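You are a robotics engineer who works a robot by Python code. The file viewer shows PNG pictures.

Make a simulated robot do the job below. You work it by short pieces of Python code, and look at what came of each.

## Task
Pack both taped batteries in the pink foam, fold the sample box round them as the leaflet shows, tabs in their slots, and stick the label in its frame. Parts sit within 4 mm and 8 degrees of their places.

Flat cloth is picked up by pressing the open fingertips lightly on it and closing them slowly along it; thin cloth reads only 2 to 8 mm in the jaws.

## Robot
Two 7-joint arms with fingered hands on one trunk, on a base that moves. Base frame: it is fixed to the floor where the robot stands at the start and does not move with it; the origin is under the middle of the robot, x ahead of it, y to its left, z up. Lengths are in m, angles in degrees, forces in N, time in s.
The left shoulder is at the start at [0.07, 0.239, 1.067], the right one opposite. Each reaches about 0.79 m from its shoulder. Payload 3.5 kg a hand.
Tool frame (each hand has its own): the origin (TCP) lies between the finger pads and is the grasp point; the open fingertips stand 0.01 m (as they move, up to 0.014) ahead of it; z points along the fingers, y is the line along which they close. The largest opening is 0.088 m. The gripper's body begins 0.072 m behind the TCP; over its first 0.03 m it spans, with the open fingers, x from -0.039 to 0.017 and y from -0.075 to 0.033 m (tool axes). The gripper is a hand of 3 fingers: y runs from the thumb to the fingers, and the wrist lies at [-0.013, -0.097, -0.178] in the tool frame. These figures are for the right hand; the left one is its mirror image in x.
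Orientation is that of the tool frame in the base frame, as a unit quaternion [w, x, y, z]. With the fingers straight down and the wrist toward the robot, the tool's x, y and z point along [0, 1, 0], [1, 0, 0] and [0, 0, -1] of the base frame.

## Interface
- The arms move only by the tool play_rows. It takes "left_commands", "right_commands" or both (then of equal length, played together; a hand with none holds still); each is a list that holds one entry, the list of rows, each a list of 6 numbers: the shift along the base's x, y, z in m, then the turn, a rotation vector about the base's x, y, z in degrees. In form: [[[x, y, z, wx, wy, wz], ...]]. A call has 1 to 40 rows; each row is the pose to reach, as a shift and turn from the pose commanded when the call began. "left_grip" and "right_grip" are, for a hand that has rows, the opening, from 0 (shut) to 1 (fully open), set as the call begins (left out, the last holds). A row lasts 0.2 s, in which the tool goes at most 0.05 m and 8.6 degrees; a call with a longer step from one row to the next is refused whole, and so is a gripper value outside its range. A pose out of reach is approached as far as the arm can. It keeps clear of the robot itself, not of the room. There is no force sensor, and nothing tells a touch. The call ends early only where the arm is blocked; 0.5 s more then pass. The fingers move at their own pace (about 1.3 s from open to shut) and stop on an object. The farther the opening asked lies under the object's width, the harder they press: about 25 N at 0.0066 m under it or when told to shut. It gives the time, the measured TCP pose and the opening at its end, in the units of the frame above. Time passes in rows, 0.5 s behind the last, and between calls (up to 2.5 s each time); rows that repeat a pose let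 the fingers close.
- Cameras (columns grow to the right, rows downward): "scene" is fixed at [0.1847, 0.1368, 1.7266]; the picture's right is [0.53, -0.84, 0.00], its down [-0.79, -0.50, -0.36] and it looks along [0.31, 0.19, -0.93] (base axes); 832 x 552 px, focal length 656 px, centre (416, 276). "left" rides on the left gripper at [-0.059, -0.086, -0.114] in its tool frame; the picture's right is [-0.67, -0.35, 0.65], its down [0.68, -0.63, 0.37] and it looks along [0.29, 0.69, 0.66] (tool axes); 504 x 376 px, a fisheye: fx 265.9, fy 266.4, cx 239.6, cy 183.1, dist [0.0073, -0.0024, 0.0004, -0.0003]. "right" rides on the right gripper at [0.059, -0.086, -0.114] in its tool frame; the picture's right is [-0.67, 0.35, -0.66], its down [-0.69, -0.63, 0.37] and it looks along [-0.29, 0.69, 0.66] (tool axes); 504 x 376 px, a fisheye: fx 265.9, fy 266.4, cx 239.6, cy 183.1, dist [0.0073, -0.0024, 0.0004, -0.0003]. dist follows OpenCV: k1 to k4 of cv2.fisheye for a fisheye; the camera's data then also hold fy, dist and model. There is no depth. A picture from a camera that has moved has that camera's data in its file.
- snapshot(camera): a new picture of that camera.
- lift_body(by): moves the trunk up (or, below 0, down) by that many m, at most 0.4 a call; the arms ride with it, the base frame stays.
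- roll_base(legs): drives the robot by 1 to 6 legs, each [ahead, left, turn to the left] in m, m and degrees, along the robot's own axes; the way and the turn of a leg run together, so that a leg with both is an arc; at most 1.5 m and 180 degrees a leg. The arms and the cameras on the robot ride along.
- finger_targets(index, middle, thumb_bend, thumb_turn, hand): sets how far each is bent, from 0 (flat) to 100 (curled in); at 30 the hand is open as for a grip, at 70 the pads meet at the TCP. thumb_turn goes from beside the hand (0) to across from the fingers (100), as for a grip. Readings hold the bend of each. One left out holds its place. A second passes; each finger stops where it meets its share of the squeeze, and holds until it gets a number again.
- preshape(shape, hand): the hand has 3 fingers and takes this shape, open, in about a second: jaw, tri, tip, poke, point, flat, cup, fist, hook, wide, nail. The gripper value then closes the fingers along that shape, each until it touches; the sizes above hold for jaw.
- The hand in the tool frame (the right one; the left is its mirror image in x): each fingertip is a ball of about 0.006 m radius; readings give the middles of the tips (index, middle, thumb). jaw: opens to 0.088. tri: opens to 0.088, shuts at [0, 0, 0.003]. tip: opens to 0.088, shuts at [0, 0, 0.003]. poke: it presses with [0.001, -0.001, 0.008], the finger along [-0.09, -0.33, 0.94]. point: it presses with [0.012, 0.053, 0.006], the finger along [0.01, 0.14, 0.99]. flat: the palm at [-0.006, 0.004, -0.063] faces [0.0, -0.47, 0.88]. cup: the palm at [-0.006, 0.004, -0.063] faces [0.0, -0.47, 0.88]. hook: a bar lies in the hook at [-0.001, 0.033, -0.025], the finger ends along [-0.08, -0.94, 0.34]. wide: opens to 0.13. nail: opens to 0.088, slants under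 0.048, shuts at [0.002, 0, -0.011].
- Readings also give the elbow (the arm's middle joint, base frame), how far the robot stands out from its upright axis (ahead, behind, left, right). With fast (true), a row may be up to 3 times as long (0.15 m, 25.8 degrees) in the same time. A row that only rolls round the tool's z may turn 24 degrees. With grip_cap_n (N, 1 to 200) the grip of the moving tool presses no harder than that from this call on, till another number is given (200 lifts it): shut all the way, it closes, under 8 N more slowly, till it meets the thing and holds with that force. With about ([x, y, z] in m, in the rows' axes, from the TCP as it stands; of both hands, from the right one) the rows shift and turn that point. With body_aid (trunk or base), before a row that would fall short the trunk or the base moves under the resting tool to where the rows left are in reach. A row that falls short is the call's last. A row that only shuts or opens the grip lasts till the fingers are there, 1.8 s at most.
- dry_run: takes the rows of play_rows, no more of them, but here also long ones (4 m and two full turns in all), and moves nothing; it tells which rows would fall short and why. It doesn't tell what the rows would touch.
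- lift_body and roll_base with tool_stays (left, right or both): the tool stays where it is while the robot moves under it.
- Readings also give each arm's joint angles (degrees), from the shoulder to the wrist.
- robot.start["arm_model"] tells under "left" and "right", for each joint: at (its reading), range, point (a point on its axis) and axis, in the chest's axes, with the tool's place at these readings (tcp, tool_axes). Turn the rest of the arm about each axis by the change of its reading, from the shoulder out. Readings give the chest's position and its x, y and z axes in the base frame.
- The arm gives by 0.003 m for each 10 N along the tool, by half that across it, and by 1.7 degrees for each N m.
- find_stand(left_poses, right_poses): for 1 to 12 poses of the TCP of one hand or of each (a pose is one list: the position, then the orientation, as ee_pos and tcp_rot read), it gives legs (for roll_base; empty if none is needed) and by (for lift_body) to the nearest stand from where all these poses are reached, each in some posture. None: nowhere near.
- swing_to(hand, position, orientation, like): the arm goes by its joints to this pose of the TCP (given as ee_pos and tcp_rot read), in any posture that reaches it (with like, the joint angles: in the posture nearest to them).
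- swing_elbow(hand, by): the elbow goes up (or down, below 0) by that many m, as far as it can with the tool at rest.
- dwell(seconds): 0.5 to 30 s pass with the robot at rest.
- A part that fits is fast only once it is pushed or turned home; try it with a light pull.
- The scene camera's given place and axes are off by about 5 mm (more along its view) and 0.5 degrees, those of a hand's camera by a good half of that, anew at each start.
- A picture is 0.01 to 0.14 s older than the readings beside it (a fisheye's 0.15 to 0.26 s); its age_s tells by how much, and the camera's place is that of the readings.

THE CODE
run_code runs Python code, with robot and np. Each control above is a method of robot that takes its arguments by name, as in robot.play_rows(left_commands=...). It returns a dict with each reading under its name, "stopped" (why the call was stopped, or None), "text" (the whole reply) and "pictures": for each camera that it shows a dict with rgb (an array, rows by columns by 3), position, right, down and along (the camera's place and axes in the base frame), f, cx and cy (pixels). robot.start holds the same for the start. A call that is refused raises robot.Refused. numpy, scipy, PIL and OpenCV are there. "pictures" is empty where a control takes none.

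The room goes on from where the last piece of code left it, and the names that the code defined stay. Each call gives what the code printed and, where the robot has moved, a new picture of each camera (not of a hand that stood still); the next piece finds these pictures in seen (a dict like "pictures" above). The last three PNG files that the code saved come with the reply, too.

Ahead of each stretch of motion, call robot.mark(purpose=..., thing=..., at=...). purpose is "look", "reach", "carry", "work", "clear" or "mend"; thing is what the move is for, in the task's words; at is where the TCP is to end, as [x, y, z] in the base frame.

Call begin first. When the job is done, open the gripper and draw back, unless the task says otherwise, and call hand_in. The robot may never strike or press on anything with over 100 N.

Request:
begin()

```text
The code runs in /workdir/runs/start0.
clock: 0.0
left_ee_pos: [0.3201, 0.4612, 1.0805]
left_tcp_rot: [0.0, 0.708, 0.706, 0.001]
left_width: 0.0878
left_shape: jaw
left_bend: [30.0, 30.0, 30.0, 97.0]
left_fingertips: [[-0.0043, 0.0489, 0.0026], [0.0096, 0.0505, 0.0029], [-0.0003, -0.0501, 0.0007]]
left_joint angles: [-41.9, 80.0, 94.7, 121.4, 137.3, -108.0, 52.2]
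left_elbow: [-0.0032, 0.5315, 1.0896]
right_ee_pos: [0.4045, 0.0172, 1.0803]
right_tcp_rot: [0.0, 0.707, 0.707, -0.001]
right_width: 0.0875
right_shape: jaw
right_bend: [30.0, 30.0, 30.0, 97.0]
right_fingertips: [[0.0048, 0.0488, 0.003], [-0.0093, 0.0499, 0.003], [0.0, -0.051, 0.0012]]
right_joint angles: [138.1, 45.9, -76.3, 117.6, -123.8, 111.3, -114.0]
right_elbow: [0.3362, -0.2817, 1.2737]
trunk travel left (down, up): [-0.15, 0.305]
robot x, y, heading: [-0.0013, 0.0004, -0.1]
stands out: [0.469, 0.234, 0.6, 0.337]
chest position: [0.0456, 0.0015, 1.0675]
chest axes: [[0.9697, -0.0004, -0.2443], [0.0, 1.0, -0.0016], [0.2443, 0.0016, 0.9697]]
at 0 s; pictures: scene, right, left
```

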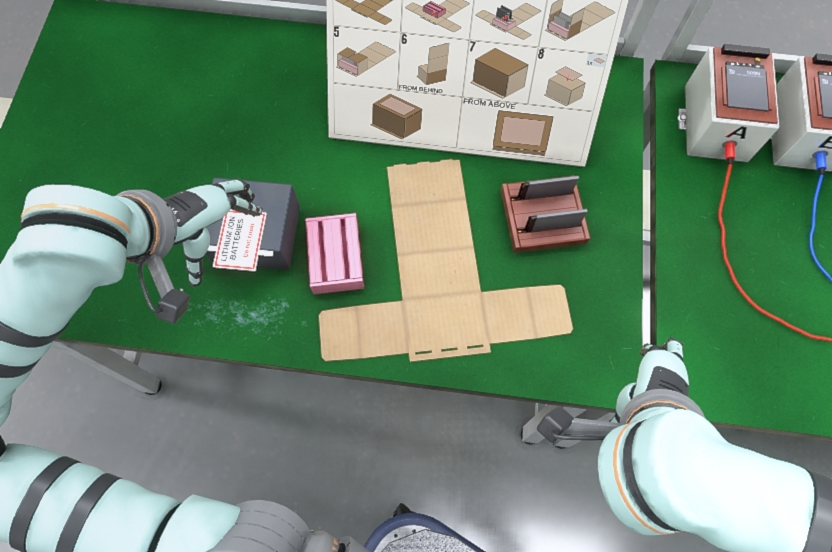

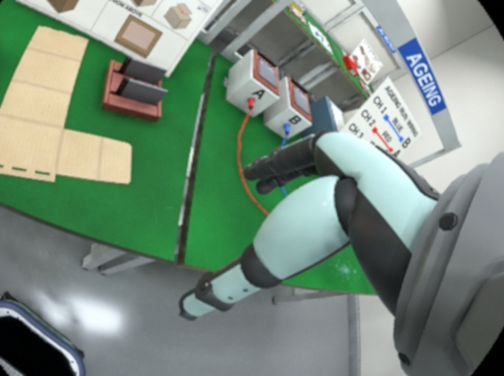

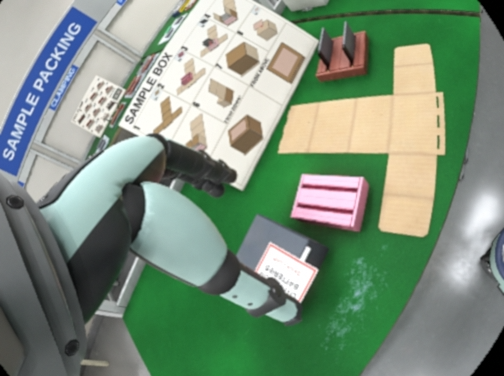

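```python
import cv2, json
from PIL import Image
print(robot.start.keys())
P=robot.start['pictures']
for k,v in P.items():
    print(k,{a:(b if a!='rgb' else b.shape) for a,b in v.items()})
print(robot.start['arm_model'])
def crop(pic,box,s,name):
    im=Image.fromarray(pic['rgb']).crop(box); im=im.resize((int(im.width*s),int(im.height*s)),Image.BICUBIC); im.save(name)
crop(P['scene'],(320,0,640,170),4.5,'a.png')
crop(P['scene'],(290,140,610,380),4.5,'b.png')
crop(P['left'],(50,0,330,200),5,'c.png')
```

```text
dict_keys(['stopped', 'text', 'clock', 'left_ee_pos', 'left_tcp_rot', 'left_width', 'left_shape', 'left_bend', 'left_fingertips', 'left_joint angles', 'left_elbow', 'right_ee_pos', 'right_tcp_rot', 'right_width', 'right_shape', 'right_bend', 'right_fingertips', 'right_joint angles', 'right_elbow', 'trunk travel left (down, up)', 'robot x, y, heading', 'stands out', 'chest position', 'chest axes', 'pictures', 'arm_model'])
scene {'position': array([0.1847, 0.1368, 1.7266]), 'right': array([ 0.5347, -0.845 ,  0.    ]), 'down': array([-0.7873, -0.4982, -0.3633]), 'along': array([ 0.307 ,  0.1943, -0.9317]), 'f': 656.1, 'cx': 416.0, 'cy': 276.0, 'age_s': 0.051, 'rgb': (552, 832, 3)}
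right {'position': array([0.3181, 0.0768, 1.196 ]), 'right': array([ 0.3507, -0.669 ,  0.6554]), 'down': array([-0.6287, -0.6869, -0.3647]), 'along': array([ 0.6942, -0.2842, -0.6614]), 'f': 265.9, 'cx': 239.6, 'cy': 183.1, 'fy': 266.4, 'dist': array([ 0.0073, -0.0024,  0.0004, -0.0003]), 'model': 'fisheye', 'age_s': 0.244, 'rgb': (376, 504, 3)}
left {'position': array([0.2355, 0.402 , 1.1953]), 'right': array([-0.3496, -0.6705, -0.6542]), 'down': array([-0.6305,  0.685 , -0.365 ]), 'along': array([ 0.6929,  0.2849, -0.6623]), 'f': 265.9, 'cx': 239.6, 'cy': 183.1, 'fy': 266.4, 'dist': array([ 0.0073, -0.0024,  0.0004, -0.0003]), 'model': 'fisheye', 'age_s': 0.162, 'rgb': (376, 504, 3)}
{'left': {'at': [-41.87, 79.98, 94.66, 121.42, 137.32, -108.02, 52.17], 'range': [[-66.0, 170.0], [-23.0, 147.0], [-147.0, 147.0], [2.0, 144.0], [-164.0, 164.0], [-164.0, 164.0], [-172.0, 172.0]], 'point': [[0.037, 0.1713, 0.001], [0.0236, 0.2372, 0.0059], [-0.004, 0.323, 0.0003], [-0.0531, 0.5297, 0.0109], [0.0032, 0.5286, 0.0886], [0.122, 0.4694, 0.2307], [0.1648, 0.4695, 0.1962]], 'axis': [[0.0011, -0.9549, -0.297], [0.7462, 0.1986, -0.6355], [0.3055, -0.9502, 0.0618], [0.7917, 0.2174, -0.5709], [-0.6107, 0.3047, -0.7309], [-0.8183, -0.5303, -0.2217], [-0.7798, -0.0016, 0.626]], 'slides': [False, False, False, False, False, False, False], 'tcp': [0.2596, 0.4571, 0.0821], 'tool_axes': [[0.0002, 1.0, 0.0028], [0.9693, -0.0009, 0.246], [0.246, 0.0027, -0.9693]]}, 'right': {'at': [138.09, 45.91, -76.34, 117.56, -123.84, 111.28, -114.02], 'range': [[-66.0, 170.0], [-23.0, 147.0], [-147.0, 147.0], [2.0, 144.0], [-164.0, 164.0], [-164.0, 164.0], [-172.0, 172.0]], 'point': [[0.0371, -0.1747, 0.0004], [0.0504, -0.2319, 0.0335], [0.1031, -0.2561, 0.1028], [0.2301, -0.2845, 0.2711], [0.2331, -0.1891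, 0.2803], [0.2039, 0.0009, 0.2514], [0.2467, 0.001, 0.217]], 'axis': [[-0.0004, -0.9558, 0.294], [0.7459, -0.1961, -0.6366], [0.584, -0.2671, 0.7666], [-0.8004, -0.0323, 0.5985], [-0.1504, 0.9774, -0.1483], [-0.1065, 0.3544, -0.929], [0.7791, 0.0023, -0.6268]], 'slides': [False, False, False, False, False, False, False], 'tcp': [0.3414, 0.0141, 0.1028], 'tool_axes': [[-0.0012, 1.0, 0.0022], [0.9695, 0.0007, 0.245], [0.245, 0.0024, -0.9695]]}}
at 0 s; pictures: a.png, b.png, c.png
```

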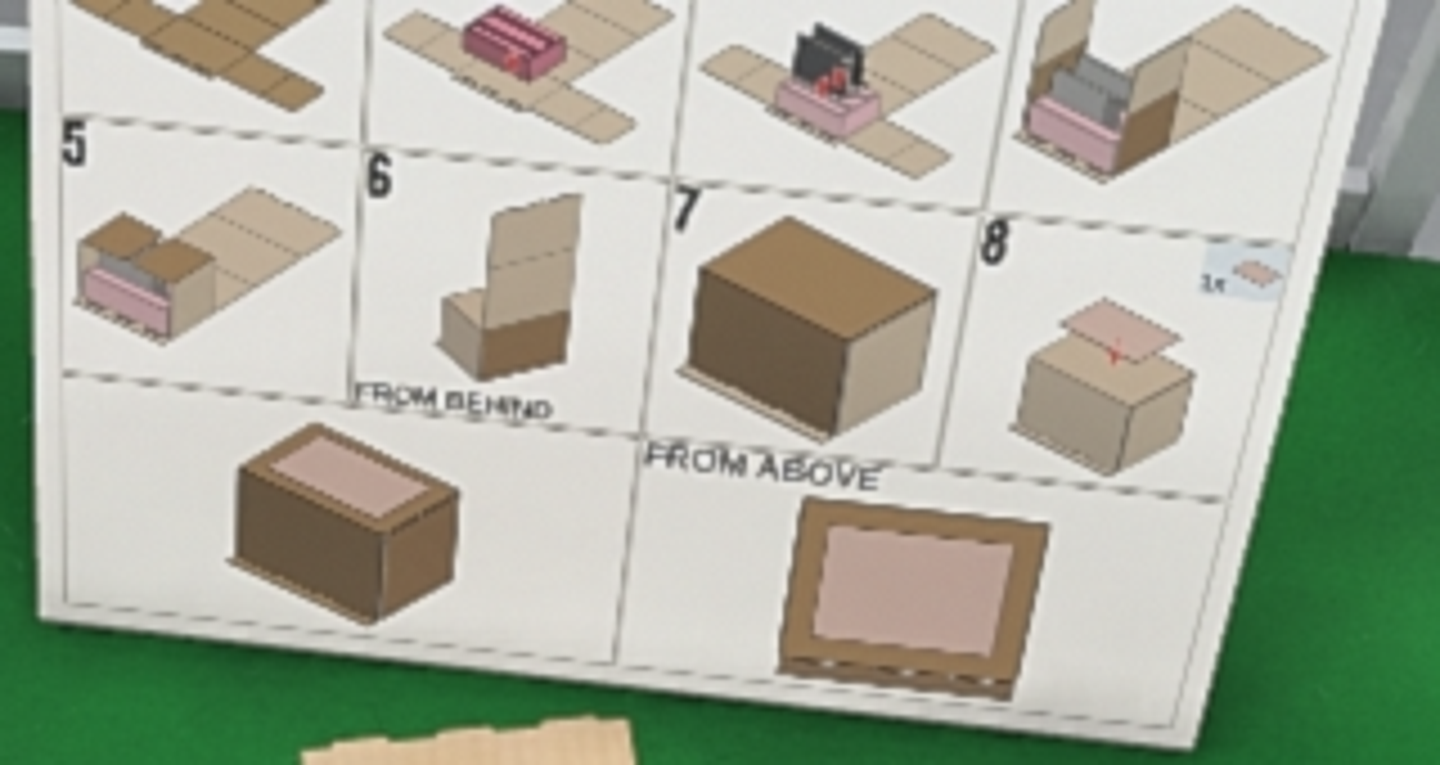

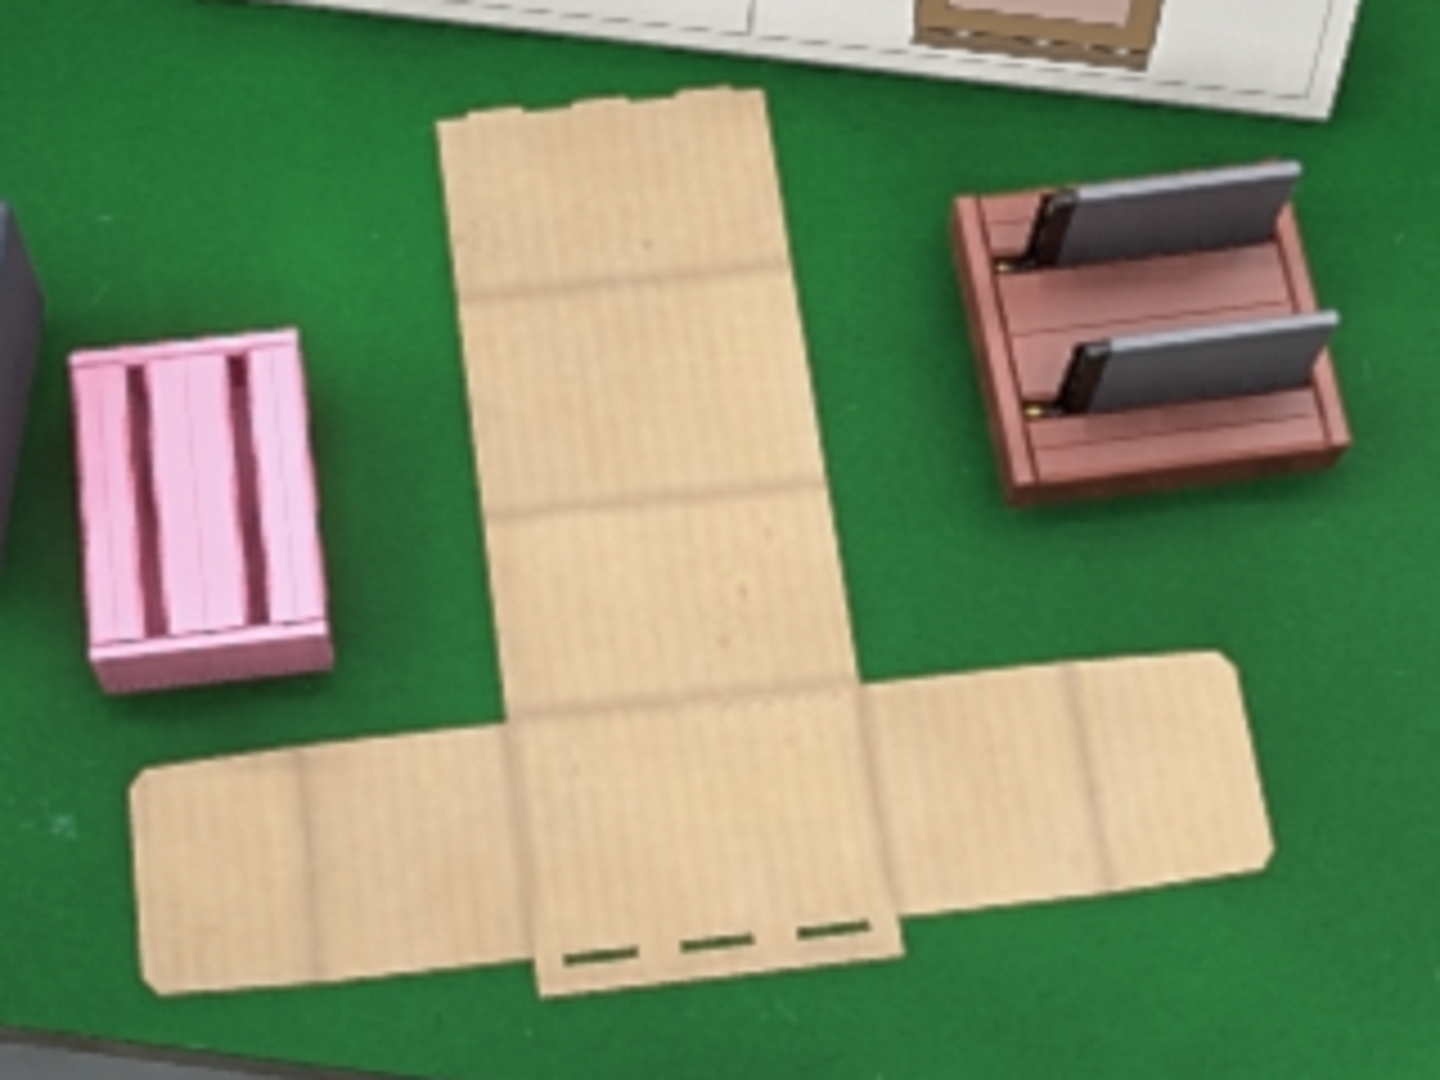

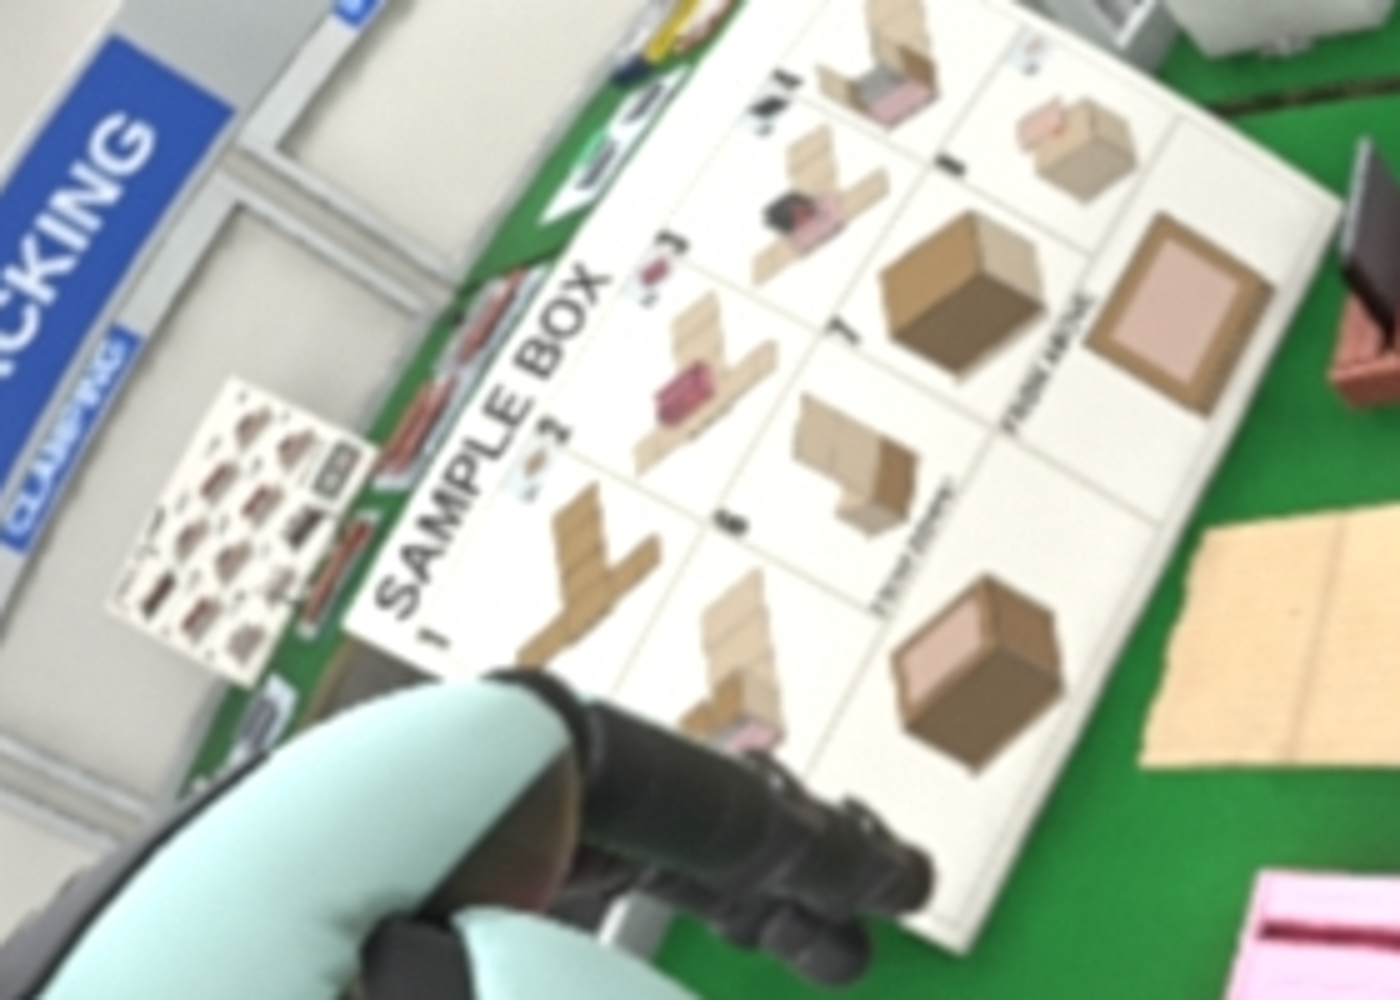

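```python
import time
from scipy.spatial.transform import Rotation as R
from scipy.optimize import least_squares
np.set_printoptions(precision=4,suppress=True,linewidth=150)
def camR(c): 
    M=np.array([c['right'],c['down'],c['along']],float)
    u,s,vt=np.linalg.svd(M); return u@vt
def proj(c,X):
    X=np.asarray(X,float); p=(X-np.array(c['position']))@camR(c).T
    if c.get('model')=='fisheye':
        r=np.hypot(p[...,0],p[...,1]); th=np.arctan2(r,p[...,2]); k=c['dist']
        td=th*(1+k[0]*th**2+k[1]*th**4+k[2]*th**6+k[3]*th**8); s=td/np.maximum(r,1e-12)
        return np.stack([c['cx']+c['f']*p[...,0]*s,c['cy']+c['fy']*p[...,1]*s],-1)
    return np.stack([c['cx']+c['f']*p[...,0]/p[...,2],c['cy']+c['f']*p[...,1]/p[...,2]],-1)
def ray(c,uv):
    u,v=uv
    if c.get('model')=='fisheye':
        x=(u-c['cx'])/c['f'];y=(v-c['cy'])/c['fy'];td=np.hypot(x,y);th=td;k=c['dist']
        for i in range(10): th=td/(1+k[0]*th**2+k[1]*th**4+k[2]*th**6+k[3]*th**8)
        d=np.array([np.sin(th)*x/max(td,1e-12),np.sin(th)*y/max(td,1e-12),np.cos(th)])
    else: d=np.array([(u-c['cx'])/c['f'],(v-c['cy'])/c['f'],1])
    d=camR(c).T@d; return d/np.linalg.norm(d)
def onz(c,uv,z):
    d=ray(c,uv);o=np.array(c['position']);return o+d*(z-o[2])/d[2]
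def tri(obs):
    A=np.zeros((3,3));b=np.zeros(3)
    for c,uv in obs:
        d=ray(c,uv);M=np.eye(3)-np.outer(d,d);A+=M;b+=M@np.array(c['position'])
    X=np.linalg.solve(A,b);return X,[np.round(proj(c,X)-np.array(uv),1) for c,uv in obs]
def snap(cam,n=1):
    acc=None
    for i in range(n):
        r=robot.snapshot(camera=cam); p=r['pictures'][cam]
        acc=p['rgb'].astype(float) if acc is None else acc+p['rgb']
    p=dict(p);p['rgb']=np.clip(acc/n+0.5,0,255).astype(np.uint8);return p
def zoom(pic,box,s,name=None,grid=10,pts=None):
    x0,y0,x1,y1=box
    M=np.array([[s,0,-x0*s],[0,s,-y0*s]],float)
    im=cv2.warpAffine(pic['rgb'],M,(int((x1-x0)*s),int((y1-y0)*s)),flags=cv2.INTER_CUBIC)
    if grid:
        for x in range(int(np.ceil(x0/grid))*grid,x1,grid):
            cv2.line(im,(int((x-x0)*s),0),(int((x-x0)*s),8),(255,255,0),1)
            if x%(2*grid)==0: cv2.putText(im,str(x),(int((x-x0)*s)-12,20),0,0.4,(255,255,0),1)
        for y in range(int(np.ceil(y0/grid))*grid,y1,grid):
            cv2.line(im,(0,int((y-y0)*s)),(8,int((y-y0)*s)),(255,255,0),1)
            if y%(2*grid)==0: cv2.putText(im,str(y),(10,int((y-y0)*s)+4),0,0.4,(255,255,0),1)
    if pts is not None:
        for p in pts: cv2.circle(im,(int((p[0]-x0)*s),int((p[1]-y0)*s)),3,(255,0,0),-1)
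    if name: Image.fromarray(im).save(name)
    return im
t=time.time()
r=robot.snapshot(camera='scene'); print(r['text'], time.time()-t)
S0=snap('scene',6);L0=snap('left',6);R0=snap('right',6)
print(robot.snapshot(camera='scene').get('clock'))
zoom(S0,(190,160,390,320),7,'a.png')
zoom(L0,(230,0,470,330),4,'b.png')
zoom(R0,(0,0,200,200),6,'c.png')
```

```text
taken 1.4755725860595703
None
at 0 s; pictures: a.png, b.png, c.png
```

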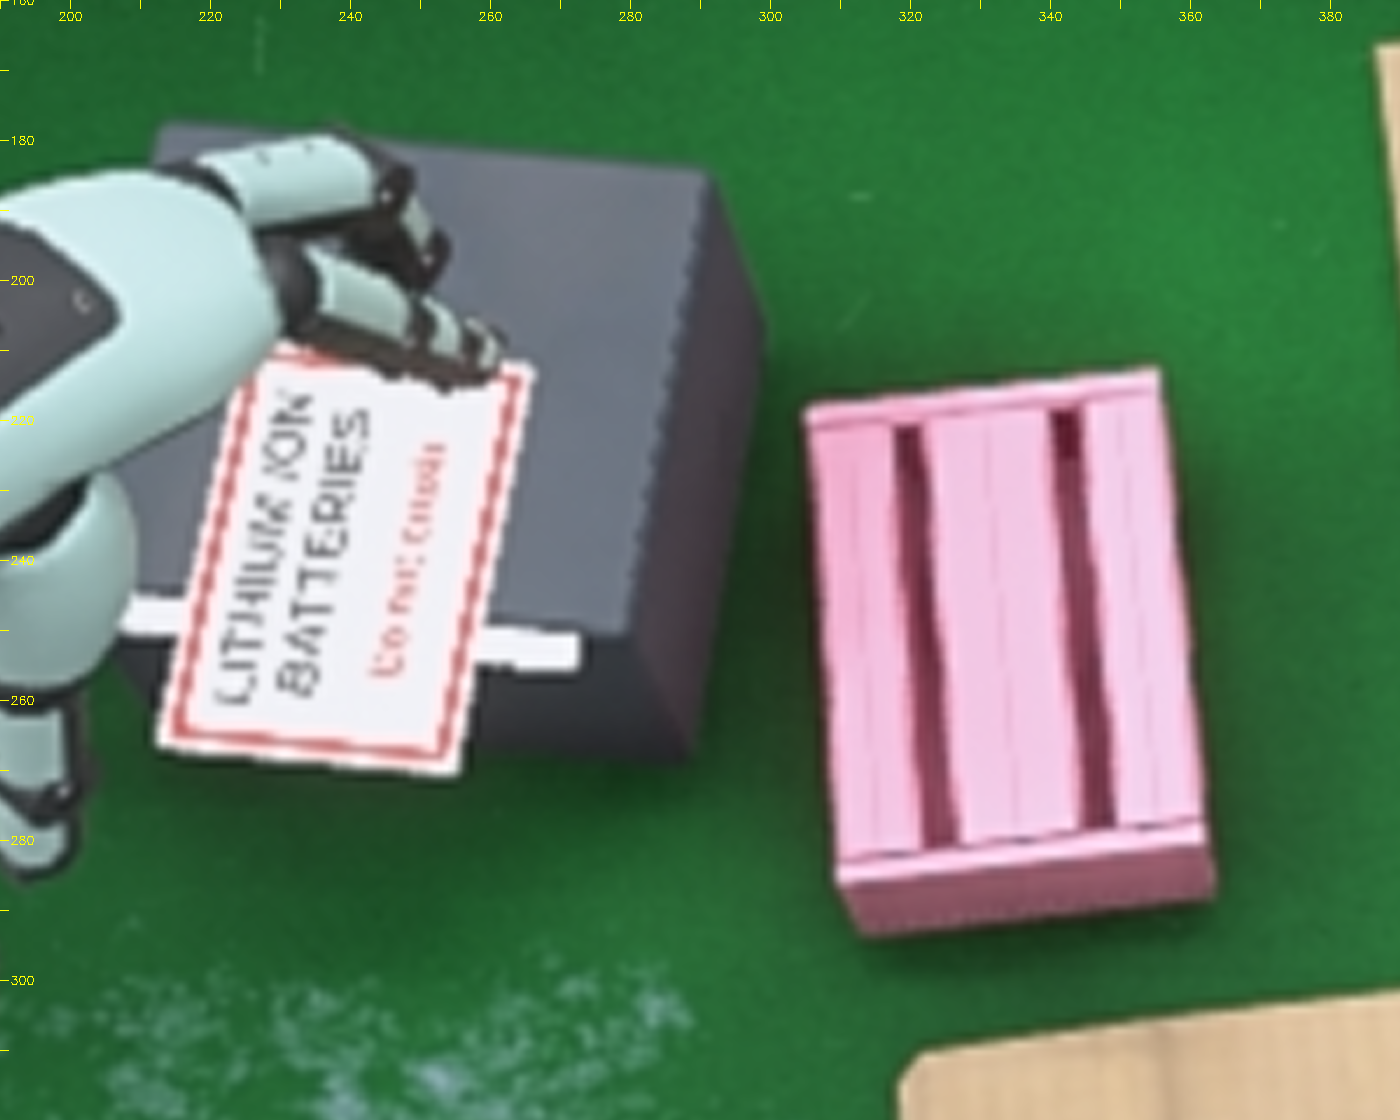

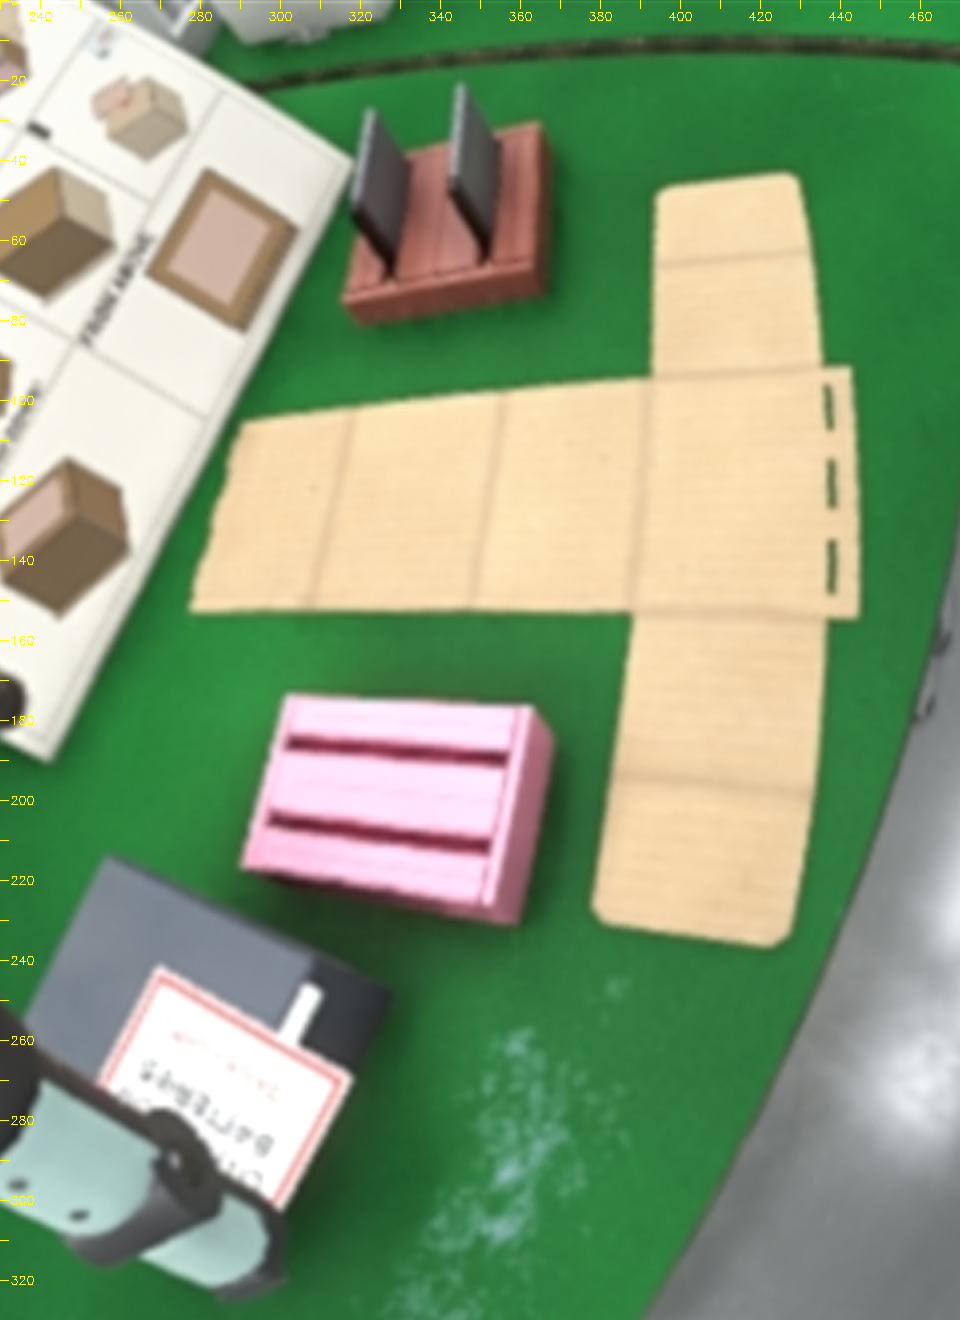

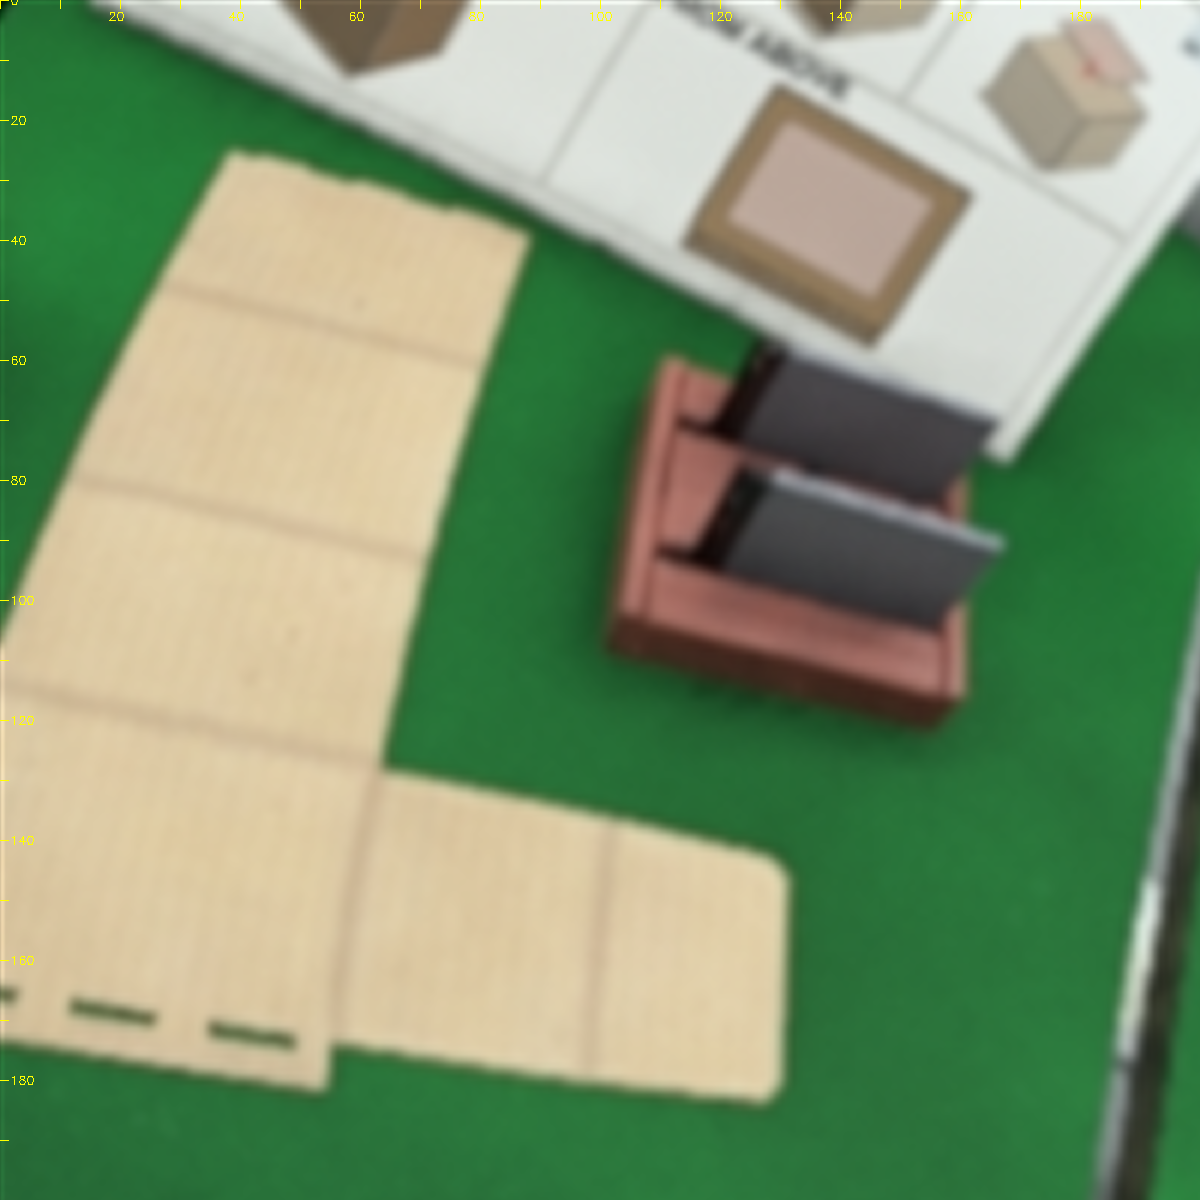

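```python
zoom(S0,(310,270,590,370),5,'a.png')
zoom(S0,(375,145,605,275),6,'b.png')
zoom(S0,(325,0,630,75),5,'c.png',grid=0)
```

```text
at 0 s; pictures: a.png, b.png, c.png
```

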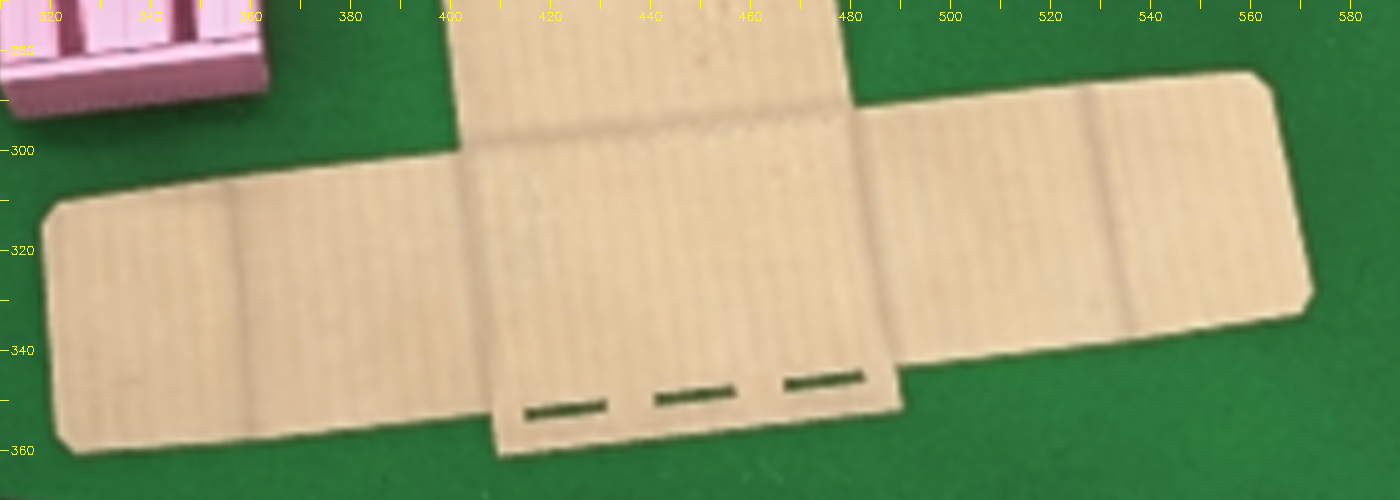

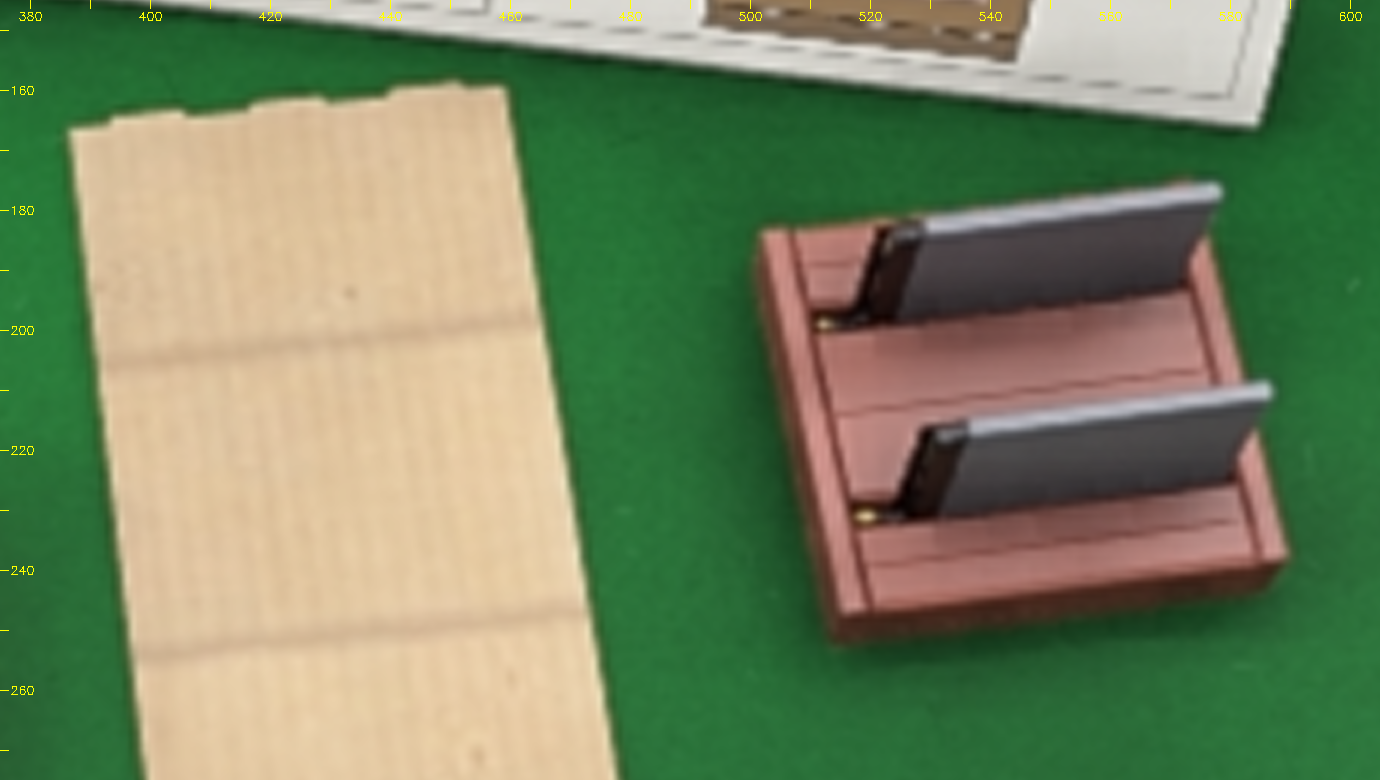

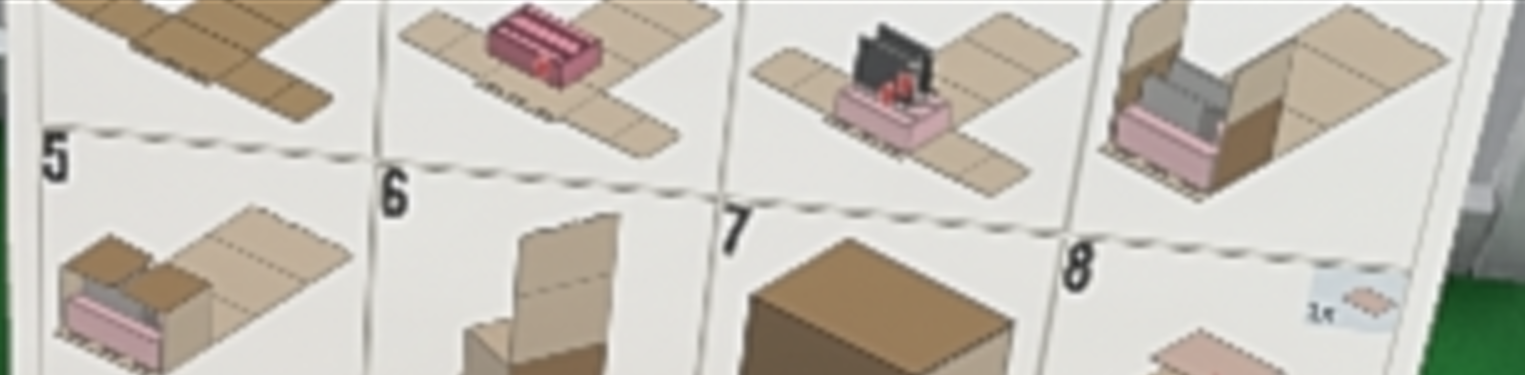

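```python
def sa(x,y): return (310+x/5,270+y/5)
def sb(x,y): return (375+x/6,145+y/6)
def sc(x,y): return (190+x/7,160+y/7)
def lb(x,y): return (230+x/4,y/4)
def rc(x,y): return (x/6,y/6)
M={
'lipR':dict(S=sa(904,409),L=lb(851,367),R=rc(328,1092)),
'lipL':dict(S=sa(498,459),L=lb(860,618)),
'slotR':dict(S=sa(824,381),L=lb(829,407),R=rc(252,1035)),
'slotM':dict(S=sa(695,396),L=lb(832,484),R=rc(113,1012)),
'slotL':dict(S=sa(566,411),L=lb(832,567)),
'inR':dict(S=sa(854,107),L=lb(652,377),R=rc(384,768)),
'inL':dict(S=sa(459,152),L=lb(634,612)),
'endL':dict(S=sb(68,129),L=lb(190,611),R=rc(231,151)),
'endR':dict(S=sb(507,87),L=lb(243,422),R=rc(531,235)),
'foamBL':dict(S=sc(804,407),L=lb(241,868)),
'foamBR':dict(S=sc(1159,368),L=lb(287,694)),
'foamFR':dict(S=sc(1204,838),L=lb(531,707)),
'foamFL':dict(S=sc(837,880),L=lb(490,907)),
'foamFRb':dict(S=sc(1216,897),L=lb(556,742)),
'foamFLb':dict(S=sc(860,939),L=lb(517,926)),
'rackFR':dict(S=sb(1288,558),L=lb(541,123),R=rc(966,697)),
'rackFL':dict(S=sb(840,614),L=lb(535,277),R=rc(619,612)),
'rackBL':dict(S=sb(762,231),L=lb(343,297),R=rc(666,355)),
'b1R':dict(S=sb(1271,389),L=lb(461,85),R=rc(1003,542)),
'b2R':dict(S=sb(1221,190),L=lb(371,109),R=rc(1001,422)),
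'b1tape':dict(S=sb(968,428),R=rc(775,476)),
'labFR':dict(S=sc(458,777),L=lb(353,1077)),
'labBR':dict(S=sc(535,365),L=lb(159,965)),
'dispBR':dict(S=sc(708,172),L=lb(106,855)),
'dispFR':dict(S=sc(628,636),L=lb(313,954)),
'dispFRb':dict(S=sc(692,765),L=lb(393,992)),
'leafBR':dict(S=sb(1259,128),L=lb(355,160),R=rc(1010,462)),
}
C={'S':S0,'L':L0,'R':R0}
for k,v in M.items():
    X,e=tri([(C[a],b) for a,b in v.items()]);print(k,X,e)
```

```text
lipR [0.4467 0.1694 0.808 ] [array([3.5, 1.6]), array([-1.2,  0.2]), array([-2.7, -1. ])]
lipL [0.3679 0.2637 0.8199] [array([-0.2,  0.7]), array([-0.5, -0.3])]
slotR [0.4418 0.1932 0.8087] [array([3.6, 1.3]), array([-1.1,  0.4]), array([-2.6, -0.8])]
slotM [0.4186 0.2224 0.8071] [array([3.6, 1.2]), array([-1.3,  0.5]), array([-2.6, -0.7])]
slotL [0.3899 0.2548 0.8197] [array([-0.2,  0.7]), array([-0.6, -0.3])]
inR [0.5196 0.2277 0.8082] [array([3.9, 1.2]), array([-1.2,  0.4]), array([-2.7, -0.7])]
inL [0.4379 0.3216 0.8223] [array([-0. ,  1.1]), array([-0.9, -0.3])]
endL [0.6245 0.4644 0.807 ] [array([3.7, 0.5]), array([-1.1,  0.9]), array([-1.6, -0.3])]
endR [0.6971 0.3715 0.8091] [array([3.4, 0.5]), array([-0.8,  0.5]), array([-1.8, -0.4])]
foamBL [0.4619 0.5055 0.8498] [array([1.1, 1.7]), array([-1.8,  0.3])]
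foamBR [0.5095 0.4474 0.8497] [array([0.8, 1.7]), array([-1.7,  0.2])]
foamFR [0.4249 0.3797 0.8522] [array([0.1, 1.5]), array([-1.5, -0.3])]
foamFL [0.3767 0.4361 0.8572] [array([0.1, 1.4]), array([-1.4, -0.3])]
foamFRb [0.4247 0.3798 0.8182] [array([0.1, 1.4]), array([-1.3, -0.3])]
foamFLb [0.3756 0.435  0.8277] [array([0. , 0.9]), array([-0.9, -0.3])]
rackFR [0.6707 0.1309 0.8316] [array([3.3, 1.6]), array([-1.1, -0.3]), array([-2.5, -0.7])]
rackFL [0.6014 0.2188 0.824 ] [array([3.3, 1.4]), array([-1.5, -0.1]), array([-2.5, -0.2])]
rackBL [0.6806 0.2864 0.8337] [array([3.8, 1.5]), array([-1. ,  0.6]), array([-1.8, -1.1])]
b1R [0.6859 0.1552 0.8744] [array([3.3, 1.2]), array([-0.8, -0.1]), array([-2.3, -0.8])]
b2R [0.7288 0.1902 0.8735] [array([3.4, 1.5]), array([-0.6,  0.3]), array([-1.8, -1.2])]
b1tape [0.6446 0.2142 0.8653] [array([ 3.2, -0.4]), array([-2.5, -0.5])]
labFR [0.346  0.4964 0.8975] [array([0.5, 1.4]), array([-1.6, -0. ])]
labBR [0.4285 0.5403 0.8886] [array([1.7, 1.7]), array([-2.1,  0.8])]
dispBR [0.4842 0.5382 0.8865] [array([1.5, 1.5]), array([-1.8,  0.7])]
dispFR [0.388  0.4865 0.8965] [array([0.7, 1.4]), array([-1.7,  0.1])]
dispFRb [0.3883 0.4871 0.8276] [array([0.3, 1.2]), array([-1.2, -0.1])]
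leafBR [0.7878 0.1939 0.8166] [array([3.5, 1.2]), array([-0.5,  0.1]), array([-1.9, -1. ])]
at 0 s; pictures: none, as the robot has not moved
```

```python
def qR(q): return R.from_quat([q[1],q[2],q[3],q[0]]).as_matrix()
def Rq(Mx):
    q=R.from_matrix(Mx).as_quat(); return [float(q[3]),float(q[0]),float(q[1]),float(q[2])]
st=robot.start
def tips(r,h):
    return np.array(r[h+'_ee_pos'])+np.array(r[h+'_fingertips'])@qR(r[h+'_tcp_rot']).T
tl=tips(st,'left');tr=tips(st,'right')
a=zoom(S0,(170,170,280,300),6,pts=proj(S0,tl)); b=zoom(S0,(600,320,710,450),6,pts=proj(S0,tr))
Image.fromarray(np.hstack([a,b])).save('a.png')
a=zoom(L0,(170,140,320,340),4.5,pts=proj(L0,tl)); b=zoom(R0,(160,140,310,340),4.5,pts=proj(R0,tr))
Image.fromarray(np.hstack([a,b])).save('b.png')
a=zoom(S0,(470,0,540,40),12,grid=0); b=zoom(L0,(185,15,240,62),12,grid=0)
b=np.ascontiguousarray(np.rot90(b,-1))
H=max(a.shape[0],b.shape[0]);cv=np.zeros((H,a.shape[1]+b.shape[1],3),np.uint8);cv[:a.shape[0],:a.shape[1]]=a;cv[:b.shape[0],a.shape[1]:]=b
Image.fromarray(cv).save('c.png')
```

```text
at 0 s; pictures: a.png, b.png, c.png
```

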